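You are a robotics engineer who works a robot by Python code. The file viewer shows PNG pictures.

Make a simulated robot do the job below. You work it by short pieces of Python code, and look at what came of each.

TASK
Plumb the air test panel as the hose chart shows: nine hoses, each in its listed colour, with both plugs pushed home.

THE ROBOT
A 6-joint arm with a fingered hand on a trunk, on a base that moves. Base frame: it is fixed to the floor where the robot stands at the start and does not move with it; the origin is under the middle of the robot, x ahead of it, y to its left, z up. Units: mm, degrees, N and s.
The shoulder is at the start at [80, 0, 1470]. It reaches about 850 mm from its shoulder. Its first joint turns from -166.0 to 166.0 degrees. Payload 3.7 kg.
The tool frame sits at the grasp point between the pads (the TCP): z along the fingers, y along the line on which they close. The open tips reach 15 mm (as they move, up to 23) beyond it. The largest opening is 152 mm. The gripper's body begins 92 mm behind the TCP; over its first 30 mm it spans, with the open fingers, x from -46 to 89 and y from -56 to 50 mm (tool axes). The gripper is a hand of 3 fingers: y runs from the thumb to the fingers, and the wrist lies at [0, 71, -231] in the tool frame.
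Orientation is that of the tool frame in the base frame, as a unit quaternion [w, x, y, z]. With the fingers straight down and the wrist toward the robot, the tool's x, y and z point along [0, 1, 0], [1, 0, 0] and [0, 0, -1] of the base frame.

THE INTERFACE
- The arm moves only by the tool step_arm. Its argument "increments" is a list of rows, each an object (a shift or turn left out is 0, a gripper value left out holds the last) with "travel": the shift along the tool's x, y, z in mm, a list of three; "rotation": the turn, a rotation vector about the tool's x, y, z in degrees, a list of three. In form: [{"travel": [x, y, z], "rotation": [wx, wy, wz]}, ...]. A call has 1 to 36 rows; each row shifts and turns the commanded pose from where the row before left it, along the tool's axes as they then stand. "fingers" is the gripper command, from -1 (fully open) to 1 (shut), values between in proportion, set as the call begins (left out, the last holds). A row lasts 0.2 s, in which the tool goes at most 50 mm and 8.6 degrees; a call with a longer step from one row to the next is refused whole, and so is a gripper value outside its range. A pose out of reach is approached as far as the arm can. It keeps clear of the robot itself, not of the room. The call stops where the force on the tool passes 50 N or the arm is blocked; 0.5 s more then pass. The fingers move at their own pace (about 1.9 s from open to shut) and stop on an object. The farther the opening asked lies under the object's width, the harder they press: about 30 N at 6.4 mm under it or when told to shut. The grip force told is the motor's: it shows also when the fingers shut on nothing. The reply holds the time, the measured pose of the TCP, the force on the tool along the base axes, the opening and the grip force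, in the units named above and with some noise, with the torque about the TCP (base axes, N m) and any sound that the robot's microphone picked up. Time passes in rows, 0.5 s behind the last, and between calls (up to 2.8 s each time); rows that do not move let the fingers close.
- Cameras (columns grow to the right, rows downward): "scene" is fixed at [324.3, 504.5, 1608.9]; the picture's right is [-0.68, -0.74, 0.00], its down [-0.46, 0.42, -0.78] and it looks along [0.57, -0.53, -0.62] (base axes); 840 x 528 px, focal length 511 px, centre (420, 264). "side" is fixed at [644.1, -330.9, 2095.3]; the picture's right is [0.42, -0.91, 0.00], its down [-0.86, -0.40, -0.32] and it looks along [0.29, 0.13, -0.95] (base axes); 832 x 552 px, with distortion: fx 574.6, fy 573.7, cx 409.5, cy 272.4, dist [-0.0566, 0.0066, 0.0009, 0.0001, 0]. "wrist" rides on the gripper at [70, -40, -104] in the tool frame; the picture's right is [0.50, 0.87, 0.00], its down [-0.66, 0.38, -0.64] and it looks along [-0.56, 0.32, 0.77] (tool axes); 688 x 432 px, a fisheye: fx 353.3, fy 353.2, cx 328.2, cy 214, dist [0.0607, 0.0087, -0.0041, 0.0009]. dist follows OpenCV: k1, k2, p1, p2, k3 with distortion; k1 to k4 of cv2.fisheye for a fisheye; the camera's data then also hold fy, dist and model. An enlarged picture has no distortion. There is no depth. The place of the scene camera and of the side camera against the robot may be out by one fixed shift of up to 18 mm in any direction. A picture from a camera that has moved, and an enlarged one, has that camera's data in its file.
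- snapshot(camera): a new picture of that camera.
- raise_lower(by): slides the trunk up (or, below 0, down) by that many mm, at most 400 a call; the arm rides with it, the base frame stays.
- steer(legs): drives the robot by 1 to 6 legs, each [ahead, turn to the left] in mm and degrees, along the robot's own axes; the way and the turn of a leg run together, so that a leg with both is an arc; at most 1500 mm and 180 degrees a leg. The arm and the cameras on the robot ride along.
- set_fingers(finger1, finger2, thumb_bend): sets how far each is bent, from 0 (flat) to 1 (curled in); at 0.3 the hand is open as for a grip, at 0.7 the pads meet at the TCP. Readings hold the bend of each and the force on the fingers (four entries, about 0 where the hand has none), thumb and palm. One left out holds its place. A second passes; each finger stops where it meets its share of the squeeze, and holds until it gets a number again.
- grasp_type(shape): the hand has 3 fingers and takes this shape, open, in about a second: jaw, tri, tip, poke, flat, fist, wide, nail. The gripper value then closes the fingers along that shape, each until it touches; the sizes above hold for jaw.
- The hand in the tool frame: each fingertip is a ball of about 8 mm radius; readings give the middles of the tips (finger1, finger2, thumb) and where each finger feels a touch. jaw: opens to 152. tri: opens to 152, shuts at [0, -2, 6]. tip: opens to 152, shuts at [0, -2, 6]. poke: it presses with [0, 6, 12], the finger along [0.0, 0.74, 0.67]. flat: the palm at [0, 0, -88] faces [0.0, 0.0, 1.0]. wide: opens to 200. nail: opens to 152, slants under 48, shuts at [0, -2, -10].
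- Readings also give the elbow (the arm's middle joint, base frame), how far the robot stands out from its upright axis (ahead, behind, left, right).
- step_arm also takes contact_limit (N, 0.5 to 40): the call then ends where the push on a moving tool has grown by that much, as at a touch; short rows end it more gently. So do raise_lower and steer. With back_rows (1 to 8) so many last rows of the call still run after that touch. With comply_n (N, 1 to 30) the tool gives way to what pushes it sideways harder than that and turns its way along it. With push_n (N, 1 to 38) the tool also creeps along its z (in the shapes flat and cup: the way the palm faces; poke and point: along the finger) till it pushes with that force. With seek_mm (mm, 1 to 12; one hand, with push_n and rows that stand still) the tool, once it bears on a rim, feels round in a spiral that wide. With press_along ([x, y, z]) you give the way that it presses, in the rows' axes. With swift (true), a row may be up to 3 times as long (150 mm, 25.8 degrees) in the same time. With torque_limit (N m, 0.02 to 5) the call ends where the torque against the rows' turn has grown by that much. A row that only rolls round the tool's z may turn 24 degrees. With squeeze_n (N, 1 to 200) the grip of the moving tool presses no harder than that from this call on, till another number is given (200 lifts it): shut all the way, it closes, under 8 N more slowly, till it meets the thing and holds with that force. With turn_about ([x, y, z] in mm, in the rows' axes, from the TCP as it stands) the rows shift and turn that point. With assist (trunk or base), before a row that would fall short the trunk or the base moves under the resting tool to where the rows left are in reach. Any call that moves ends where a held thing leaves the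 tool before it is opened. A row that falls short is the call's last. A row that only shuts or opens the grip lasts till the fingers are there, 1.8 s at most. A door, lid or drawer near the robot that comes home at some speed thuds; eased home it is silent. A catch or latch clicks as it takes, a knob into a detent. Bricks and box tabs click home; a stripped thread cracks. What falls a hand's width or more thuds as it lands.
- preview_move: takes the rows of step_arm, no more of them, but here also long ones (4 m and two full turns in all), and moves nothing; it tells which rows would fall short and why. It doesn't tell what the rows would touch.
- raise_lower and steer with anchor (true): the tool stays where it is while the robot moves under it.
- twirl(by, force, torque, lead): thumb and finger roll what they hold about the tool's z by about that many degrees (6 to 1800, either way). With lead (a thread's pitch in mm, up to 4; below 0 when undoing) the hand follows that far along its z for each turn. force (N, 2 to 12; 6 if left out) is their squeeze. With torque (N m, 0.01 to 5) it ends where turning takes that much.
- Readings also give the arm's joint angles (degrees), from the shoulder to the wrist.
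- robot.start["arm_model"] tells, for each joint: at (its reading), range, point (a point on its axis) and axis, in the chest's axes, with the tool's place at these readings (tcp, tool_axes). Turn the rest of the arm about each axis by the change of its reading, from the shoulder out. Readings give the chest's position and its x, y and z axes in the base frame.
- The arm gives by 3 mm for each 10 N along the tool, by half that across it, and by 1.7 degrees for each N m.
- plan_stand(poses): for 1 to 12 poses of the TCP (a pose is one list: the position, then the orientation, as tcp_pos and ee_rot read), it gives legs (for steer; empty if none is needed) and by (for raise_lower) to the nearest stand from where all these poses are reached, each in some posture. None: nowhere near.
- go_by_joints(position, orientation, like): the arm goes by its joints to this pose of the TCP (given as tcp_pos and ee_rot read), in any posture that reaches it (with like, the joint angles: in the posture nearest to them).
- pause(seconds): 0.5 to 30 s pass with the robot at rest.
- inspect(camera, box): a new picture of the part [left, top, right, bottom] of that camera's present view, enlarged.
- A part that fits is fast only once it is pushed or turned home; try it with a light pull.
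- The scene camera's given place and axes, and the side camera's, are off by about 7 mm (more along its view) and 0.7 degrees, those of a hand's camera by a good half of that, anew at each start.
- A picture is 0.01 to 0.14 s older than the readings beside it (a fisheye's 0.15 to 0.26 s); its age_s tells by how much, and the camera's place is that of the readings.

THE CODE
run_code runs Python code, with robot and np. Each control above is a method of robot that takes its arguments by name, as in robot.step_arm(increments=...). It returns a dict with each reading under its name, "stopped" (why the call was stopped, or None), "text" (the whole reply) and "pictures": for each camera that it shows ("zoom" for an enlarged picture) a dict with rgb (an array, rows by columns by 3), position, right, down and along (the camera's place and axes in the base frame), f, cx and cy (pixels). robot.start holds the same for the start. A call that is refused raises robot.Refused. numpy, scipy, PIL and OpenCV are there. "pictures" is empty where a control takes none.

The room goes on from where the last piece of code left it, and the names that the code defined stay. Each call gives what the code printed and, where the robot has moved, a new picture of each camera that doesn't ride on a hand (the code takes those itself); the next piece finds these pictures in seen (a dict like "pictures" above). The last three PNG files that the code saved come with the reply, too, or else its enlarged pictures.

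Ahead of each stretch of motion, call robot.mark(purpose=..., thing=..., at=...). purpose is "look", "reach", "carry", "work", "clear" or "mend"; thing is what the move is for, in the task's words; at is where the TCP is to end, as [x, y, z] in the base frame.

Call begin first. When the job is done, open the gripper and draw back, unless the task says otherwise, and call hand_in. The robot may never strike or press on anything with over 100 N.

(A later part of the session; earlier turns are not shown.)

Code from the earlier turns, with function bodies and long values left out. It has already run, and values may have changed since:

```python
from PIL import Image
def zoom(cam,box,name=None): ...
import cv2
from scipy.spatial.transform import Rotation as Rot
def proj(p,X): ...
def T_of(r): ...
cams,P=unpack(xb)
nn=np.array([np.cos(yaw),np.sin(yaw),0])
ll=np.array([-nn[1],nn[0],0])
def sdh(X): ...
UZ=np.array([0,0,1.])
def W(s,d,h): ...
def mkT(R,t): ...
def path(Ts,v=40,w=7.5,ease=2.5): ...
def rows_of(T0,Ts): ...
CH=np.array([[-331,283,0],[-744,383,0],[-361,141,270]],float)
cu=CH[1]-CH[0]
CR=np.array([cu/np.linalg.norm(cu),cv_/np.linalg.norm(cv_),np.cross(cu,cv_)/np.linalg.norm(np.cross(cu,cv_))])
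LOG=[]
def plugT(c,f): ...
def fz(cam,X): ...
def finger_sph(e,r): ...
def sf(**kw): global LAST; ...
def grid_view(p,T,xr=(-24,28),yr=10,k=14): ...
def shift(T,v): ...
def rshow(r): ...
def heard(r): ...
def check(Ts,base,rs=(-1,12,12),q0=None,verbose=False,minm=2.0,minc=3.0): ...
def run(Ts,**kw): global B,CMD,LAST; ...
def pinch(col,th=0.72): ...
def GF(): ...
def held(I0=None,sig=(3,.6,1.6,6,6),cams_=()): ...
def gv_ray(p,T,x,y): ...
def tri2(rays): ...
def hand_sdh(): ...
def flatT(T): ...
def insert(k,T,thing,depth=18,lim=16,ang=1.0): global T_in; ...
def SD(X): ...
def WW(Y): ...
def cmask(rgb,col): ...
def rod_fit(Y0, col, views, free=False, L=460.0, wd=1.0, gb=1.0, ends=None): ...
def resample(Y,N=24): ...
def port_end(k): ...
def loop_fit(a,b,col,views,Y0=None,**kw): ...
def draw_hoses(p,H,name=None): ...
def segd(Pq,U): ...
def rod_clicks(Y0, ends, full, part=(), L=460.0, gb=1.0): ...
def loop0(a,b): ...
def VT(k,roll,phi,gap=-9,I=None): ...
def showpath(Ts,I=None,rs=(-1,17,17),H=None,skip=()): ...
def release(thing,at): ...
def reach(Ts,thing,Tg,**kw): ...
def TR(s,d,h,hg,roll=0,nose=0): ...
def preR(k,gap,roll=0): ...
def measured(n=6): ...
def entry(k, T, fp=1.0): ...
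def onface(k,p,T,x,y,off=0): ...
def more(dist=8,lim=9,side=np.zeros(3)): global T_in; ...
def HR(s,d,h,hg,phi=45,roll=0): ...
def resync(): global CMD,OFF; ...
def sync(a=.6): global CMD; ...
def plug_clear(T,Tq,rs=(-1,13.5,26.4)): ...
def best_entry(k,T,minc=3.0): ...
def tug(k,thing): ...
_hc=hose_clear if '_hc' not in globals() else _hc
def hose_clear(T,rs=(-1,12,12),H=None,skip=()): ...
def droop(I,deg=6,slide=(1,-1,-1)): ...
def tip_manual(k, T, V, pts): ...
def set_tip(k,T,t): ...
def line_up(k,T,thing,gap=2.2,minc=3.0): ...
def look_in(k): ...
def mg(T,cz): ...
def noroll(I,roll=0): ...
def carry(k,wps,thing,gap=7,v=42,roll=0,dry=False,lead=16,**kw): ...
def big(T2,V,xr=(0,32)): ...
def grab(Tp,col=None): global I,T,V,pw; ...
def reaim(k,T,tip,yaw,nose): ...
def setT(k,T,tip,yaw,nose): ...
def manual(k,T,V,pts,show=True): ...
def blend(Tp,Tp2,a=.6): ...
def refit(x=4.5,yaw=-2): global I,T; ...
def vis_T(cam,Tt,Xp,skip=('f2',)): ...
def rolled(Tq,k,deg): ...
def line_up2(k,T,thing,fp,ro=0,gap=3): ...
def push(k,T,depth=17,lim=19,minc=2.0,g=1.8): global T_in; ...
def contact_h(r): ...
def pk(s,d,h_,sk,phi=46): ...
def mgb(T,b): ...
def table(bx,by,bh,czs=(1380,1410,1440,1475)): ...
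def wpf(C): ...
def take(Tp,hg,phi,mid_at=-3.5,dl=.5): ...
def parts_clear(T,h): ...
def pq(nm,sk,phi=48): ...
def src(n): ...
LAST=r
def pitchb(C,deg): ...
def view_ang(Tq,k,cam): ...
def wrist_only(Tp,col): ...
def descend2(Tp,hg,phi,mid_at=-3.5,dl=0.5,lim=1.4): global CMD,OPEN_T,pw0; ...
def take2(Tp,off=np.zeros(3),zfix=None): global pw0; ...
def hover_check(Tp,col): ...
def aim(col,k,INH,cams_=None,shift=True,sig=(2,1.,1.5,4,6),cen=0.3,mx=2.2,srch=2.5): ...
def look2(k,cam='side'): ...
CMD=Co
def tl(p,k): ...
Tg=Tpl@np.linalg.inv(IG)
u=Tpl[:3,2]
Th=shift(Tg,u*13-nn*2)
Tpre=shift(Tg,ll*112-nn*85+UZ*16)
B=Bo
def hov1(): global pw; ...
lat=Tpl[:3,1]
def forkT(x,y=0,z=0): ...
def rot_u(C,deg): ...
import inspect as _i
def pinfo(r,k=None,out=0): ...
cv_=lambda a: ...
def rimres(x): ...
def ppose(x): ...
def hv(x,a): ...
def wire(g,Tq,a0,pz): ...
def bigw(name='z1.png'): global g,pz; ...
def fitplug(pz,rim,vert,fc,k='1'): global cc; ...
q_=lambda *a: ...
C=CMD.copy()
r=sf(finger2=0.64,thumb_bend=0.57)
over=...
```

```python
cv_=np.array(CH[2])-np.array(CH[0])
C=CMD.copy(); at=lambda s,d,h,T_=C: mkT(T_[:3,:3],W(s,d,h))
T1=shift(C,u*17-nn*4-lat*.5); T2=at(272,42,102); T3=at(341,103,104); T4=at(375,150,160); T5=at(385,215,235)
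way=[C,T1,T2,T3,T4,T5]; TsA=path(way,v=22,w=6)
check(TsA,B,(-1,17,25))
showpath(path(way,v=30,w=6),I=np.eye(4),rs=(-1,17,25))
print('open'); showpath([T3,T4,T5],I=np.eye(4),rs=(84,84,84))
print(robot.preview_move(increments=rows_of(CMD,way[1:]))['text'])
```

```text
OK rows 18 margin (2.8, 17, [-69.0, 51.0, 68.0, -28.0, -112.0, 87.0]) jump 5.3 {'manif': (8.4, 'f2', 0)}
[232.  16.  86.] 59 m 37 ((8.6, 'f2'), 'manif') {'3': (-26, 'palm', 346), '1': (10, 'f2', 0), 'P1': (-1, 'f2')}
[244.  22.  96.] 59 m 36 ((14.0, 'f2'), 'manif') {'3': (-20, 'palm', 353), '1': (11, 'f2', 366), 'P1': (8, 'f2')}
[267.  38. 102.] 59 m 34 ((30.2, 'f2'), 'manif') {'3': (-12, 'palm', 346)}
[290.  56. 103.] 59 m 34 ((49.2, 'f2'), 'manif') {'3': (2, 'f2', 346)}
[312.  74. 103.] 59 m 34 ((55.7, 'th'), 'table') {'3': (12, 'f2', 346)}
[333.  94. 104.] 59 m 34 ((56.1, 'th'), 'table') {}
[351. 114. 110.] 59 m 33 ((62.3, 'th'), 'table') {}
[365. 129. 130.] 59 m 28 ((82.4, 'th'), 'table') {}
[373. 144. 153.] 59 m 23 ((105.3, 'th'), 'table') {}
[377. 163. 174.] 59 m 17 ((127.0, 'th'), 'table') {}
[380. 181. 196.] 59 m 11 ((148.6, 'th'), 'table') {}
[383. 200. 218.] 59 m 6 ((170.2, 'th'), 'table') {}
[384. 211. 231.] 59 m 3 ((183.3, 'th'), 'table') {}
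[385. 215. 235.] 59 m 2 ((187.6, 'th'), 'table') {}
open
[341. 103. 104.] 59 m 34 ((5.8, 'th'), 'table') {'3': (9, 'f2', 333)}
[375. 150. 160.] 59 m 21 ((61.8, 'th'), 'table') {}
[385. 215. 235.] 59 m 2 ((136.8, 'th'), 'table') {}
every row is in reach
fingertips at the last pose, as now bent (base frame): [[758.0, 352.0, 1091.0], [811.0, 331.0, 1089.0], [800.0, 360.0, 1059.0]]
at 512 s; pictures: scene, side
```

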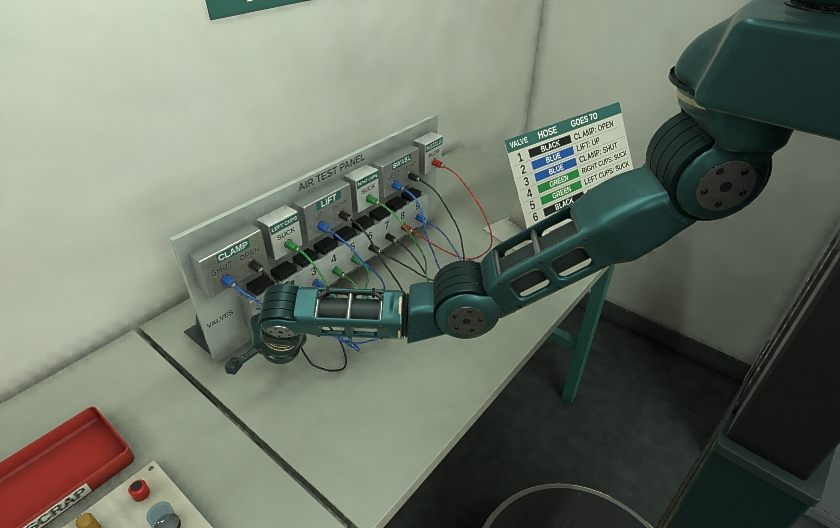

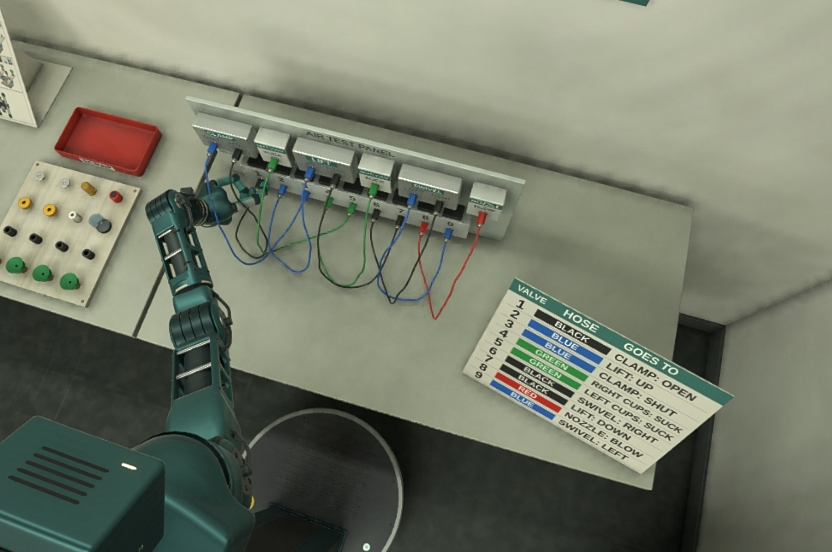

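```python
T3b=at(352,116,110); T5=at(392,220,180)
robot.mark(purpose='clear',thing='draw back from valve 1, out from under the blue hose',at=[float(a) for a in T5[:3,3]])
TsA=path([C,T1],v=5,w=6,ease=0)+path([T1,T2,T3b],v=10,w=6,ease=0)
assert check(TsA,B,(-1,17,25))
r=run(TsA,contact_limit=4); rshow(r); print(sdh(T_of(r)[:3,3]))
check(path([T3b,at(378,160,150),T5],v=25),B,(84,84,84))
```

```text
OK rows 19 margin (26.9, 18, [-58.0, 52.0, 39.0, -24.0, -82.0, 90.0]) jump 1.2 {'manif': (8.8, 'f2', 0)}
stop:  | F(n,l,z) [-0.11 -0.79  0.5 ] | grip 0.0 0.0 | tips [[-16.9, 10.1, 6.0], [0.1, -27.2, 0.3]] | []
[351.53 119.62 111.9 ]
OK rows 8 margin (11.3, 7, [-70.0, 49.0, 60.0, -26.0, -104.0, 92.0]) jump 4.5 {'table': (15.0, 'th', 0)}
at 520 s; pictures: scene, side
```

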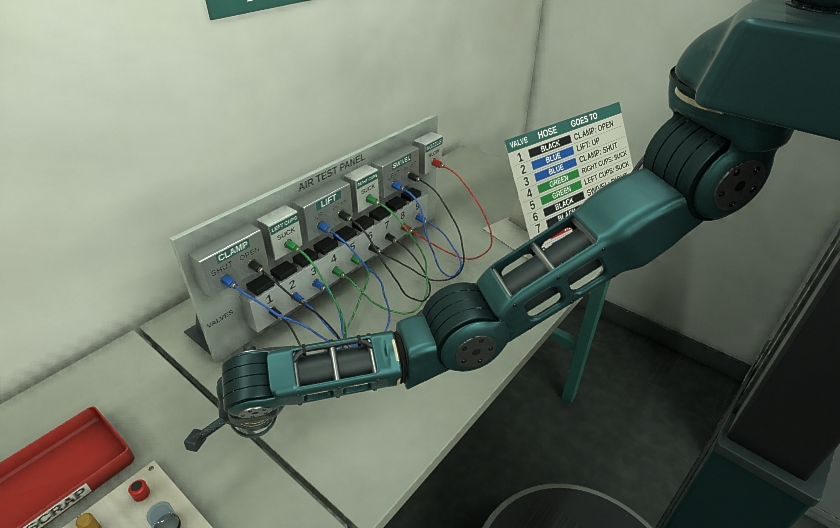

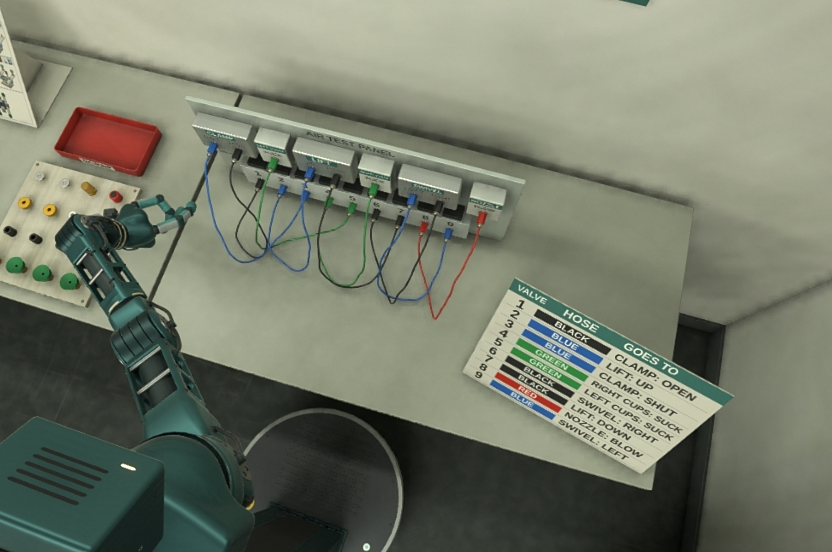

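```python
robot.mark(purpose='clear',thing='open the hand and draw back from the panel',at=[float(a) for a in T5[:3,3]])
TsB=path([CMD,at(378,160,150),T5],v=18,w=6)
r=run(TsB,fingers=-1); rshow(r); print(r['finger_gap'],r['bend'],sdh(T_of(r)[:3,3]))
keys=['1','2','3','4','5','6','7','8','9','SHUT','OPEN','LCUP','UP','DOWN','RCUP','LEFT','RIGHT','BLOW']
def tiles(cam,name):
    tl2=[]
    for k in keys:
        t=grid_view(fz(cam,P[k]),plugT(P[k]-11.4*nn,nn),xr=(-23,19),yr=11,k=8).copy(); cv2.putText(t,k,(4,170),0,.6,(255,255,255),2); tl2.append(t)
    Image.fromarray(np.vstack([np.hstack(tl2[i:i+3]) for i in range(0,18,3)])).save(name)
tiles('side','t_side.png'); tiles('scene','t_scene.png')
```

```text
stop:  | F(n,l,z) [-0.21  0.64  0.6 ] | grip 0.0 0.1 | tips [[-73.7, 41.7, 6.1], [-0.5, -84.9, 6.2]] | []
151.4 [0.3, 0.3, 0.3] [389.71 221.17 179.  ]
at 522 s; pictures: scene, side, t_side.png, t_scene.png
```

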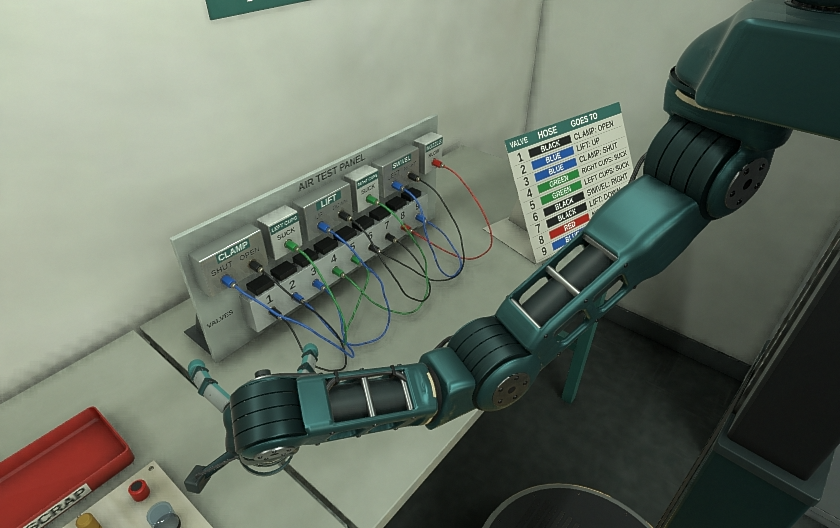

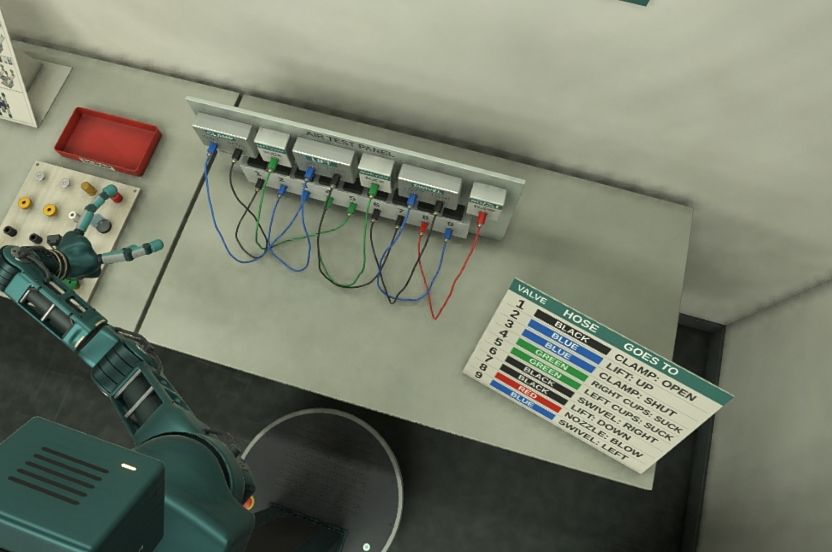

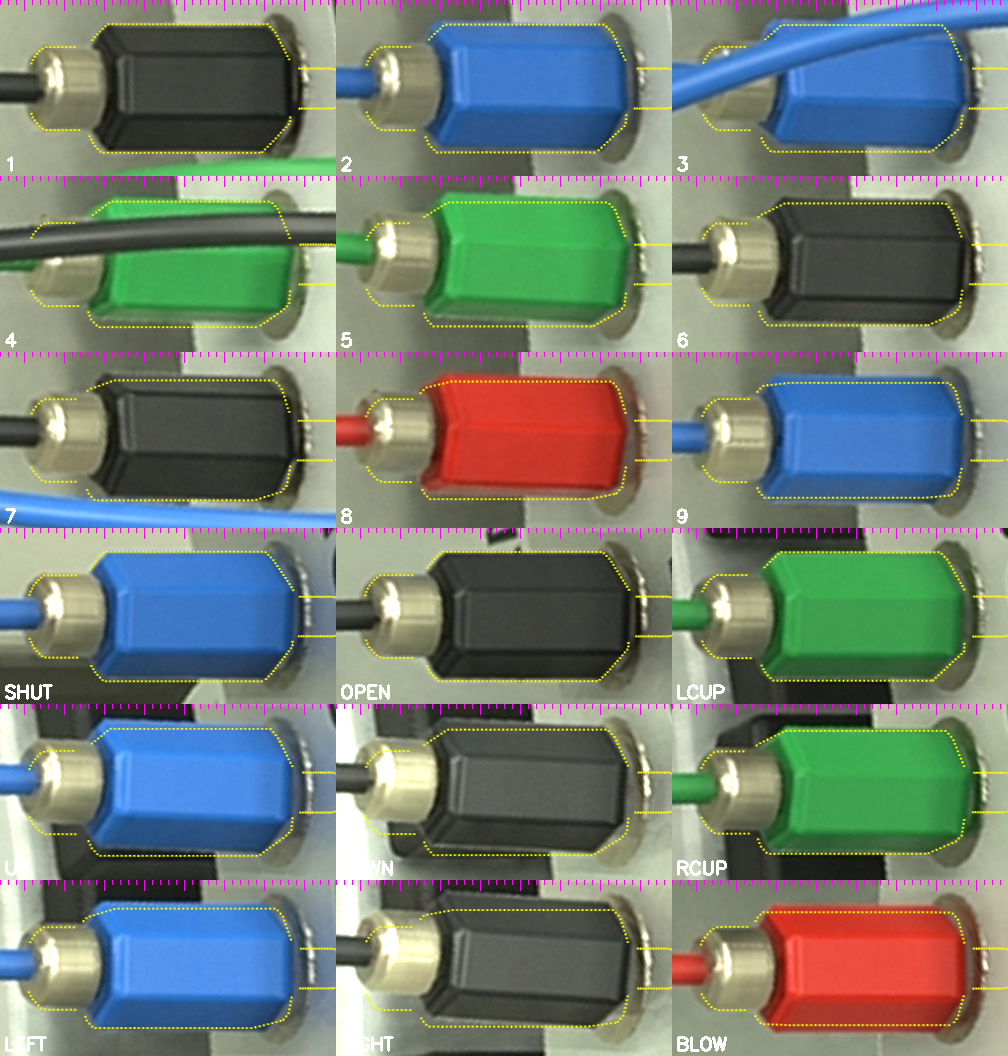

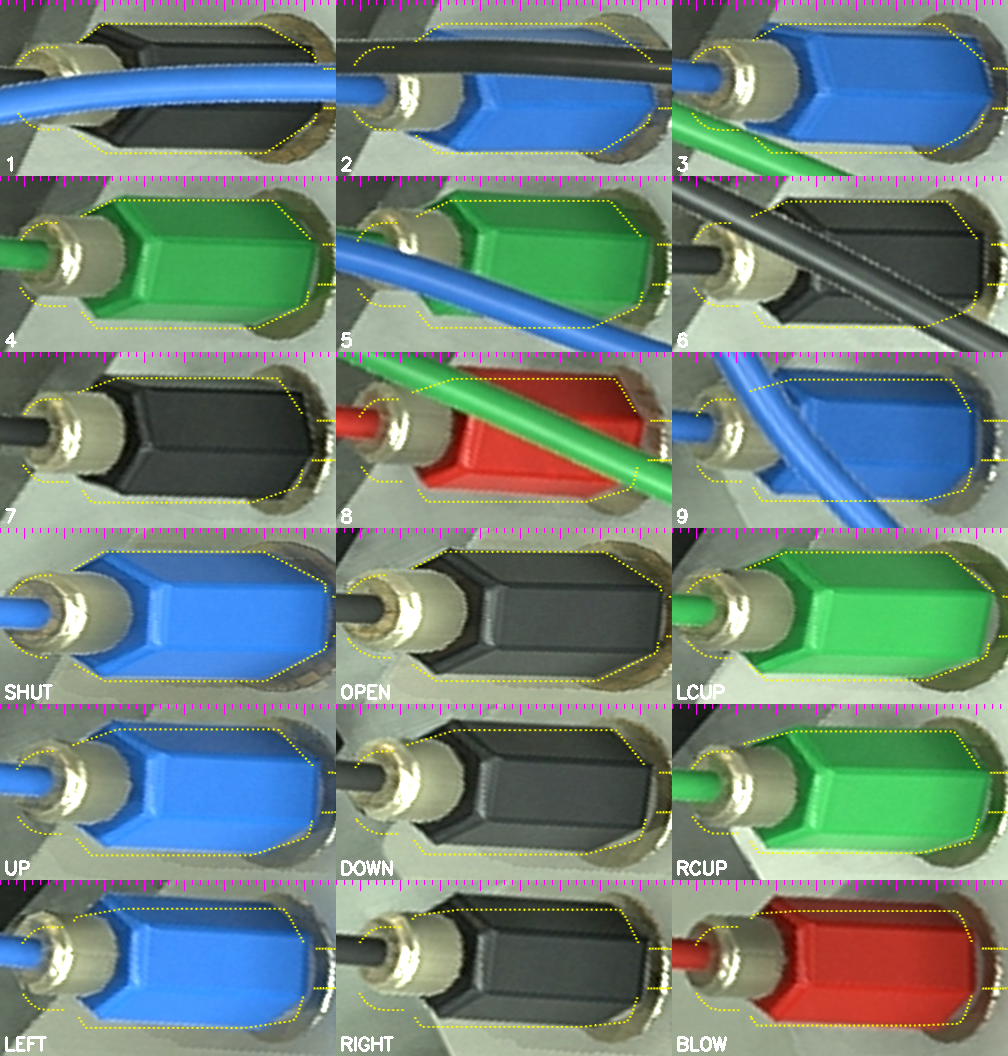

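```python
def tl_big(ks,name,cam='side'):
    tt=[]
    for k in ks:
        p_=fz(cam,P[k]); T_=plugT(P[k]-11.4*nn,nn); f=T_[:3,0]; v_=p_['position']-T_[:3,3]; s=np.cross(v_,f); s/=np.linalg.norm(s)
        xs=np.arange(2,19,1/20); ys=np.arange(-12,12,1/20); X,Y=np.meshgrid(xs,ys)
        uv=proj(p_,T_[:3,3]+X.reshape(-1,1)*f-Y.reshape(-1,1)*s).reshape(len(ys),len(xs),2).astype(np.float32)
        t=cv2.remap(p_['rgb'],uv[...,0],uv[...,1],cv2.INTER_CUBIC); t=(np.clip((t/255.)**.7*1.3,0,1)*255).astype(np.uint8).copy(); cv2.putText(t,k,(4,470),0,.7,(255,255,255),2); tt.append(t)
    Image.fromarray(np.vstack([np.hstack(tt[i:i+4]) for i in range(0,len(tt),4)])).save(name)
tl_big(['1','7','RCUP','BLOW','LCUP','UP','DOWN','LEFT'],'z1.png')
```

```text
at 522 s; pictures: z1.png
```

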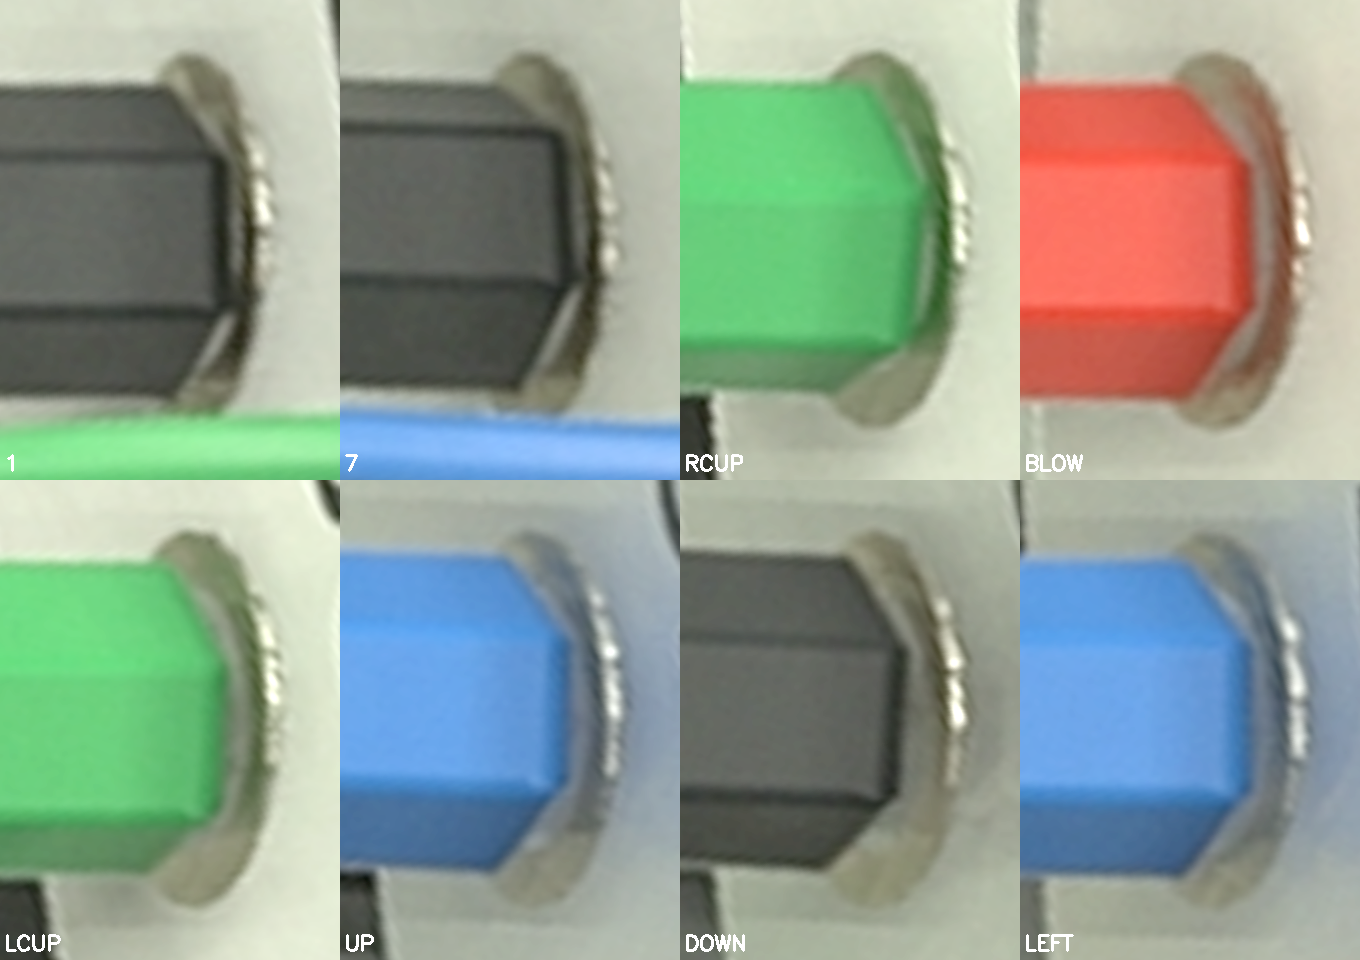

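```python
a0=robot.start['pictures']['side']['rgb']; a1=robot.snapshot(camera='side')['pictures']['side']['rgb']
Image.fromarray(np.vstack([a0,a1])).save('z0.png')
z1=zoom('side',[185,100,385,300]); z2=zoom('side',[310,150,510,330]); z3=zoom('side',[455,270,745,480])
Image.fromarray(np.hstack([cv2.resize(z1['rgb'],(800,800),interpolation=cv2.INTER_CUBIC),cv2.resize(z2['rgb'],(888,800),interpolation=cv2.INTER_CUBIC)])).save('z1.png')
Image.fromarray(z3['rgb']).save('z2.png')
print([(r['time_s'],heard(r)) for r in LOG if heard(r) and heard(r)!=['heard: snap']], sum(heard(r)==['heard: snap'] for r in LOG))
```

```text
[(506.5, ['heard: pop'])] 19
at 522 s; pictures: z0.png, z1.png, z2.png
```

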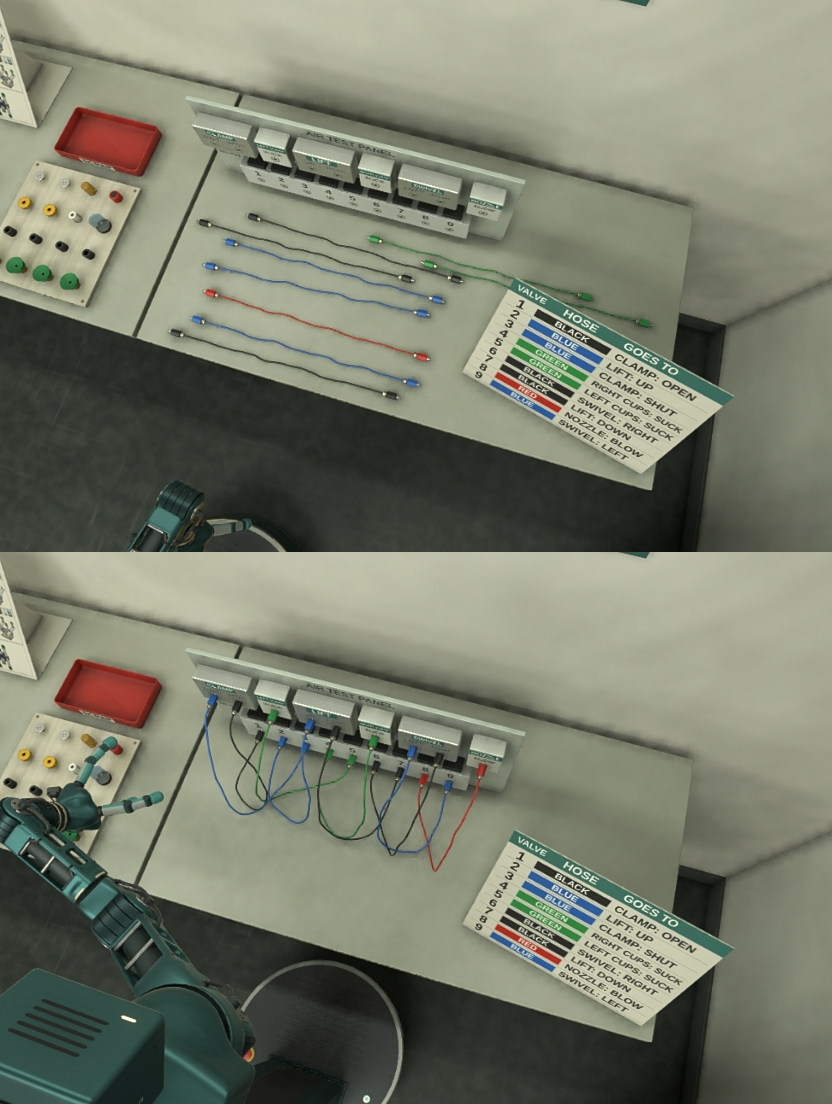

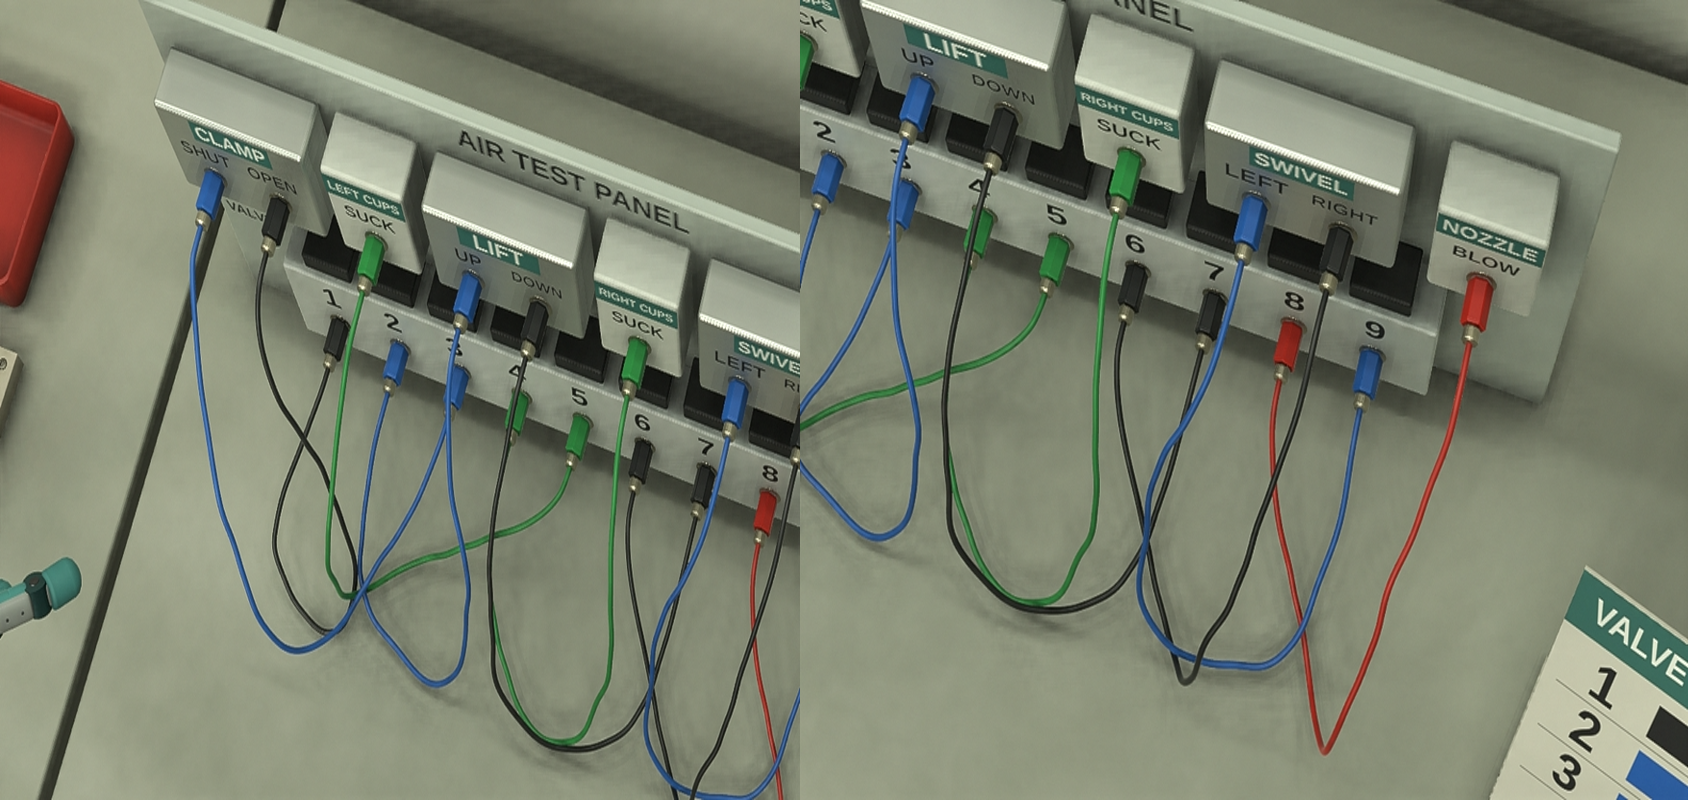

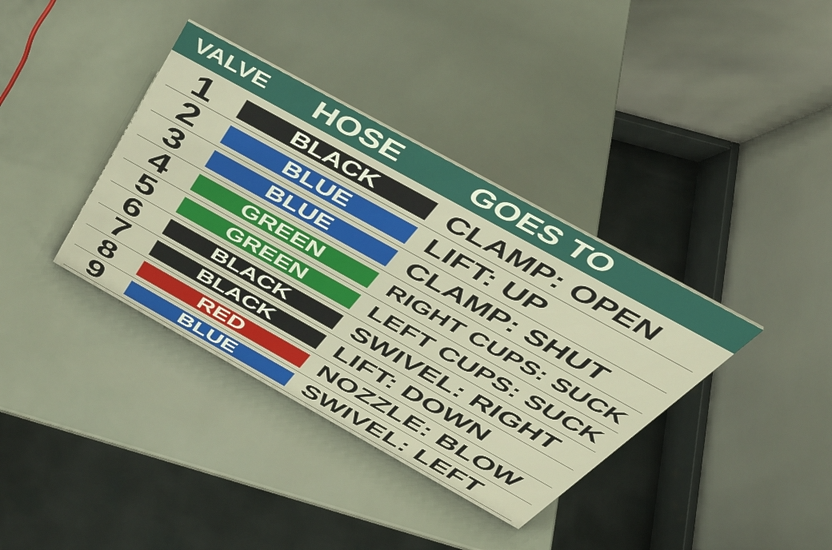

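Request:
hand_in()

```text
Handed in.
```

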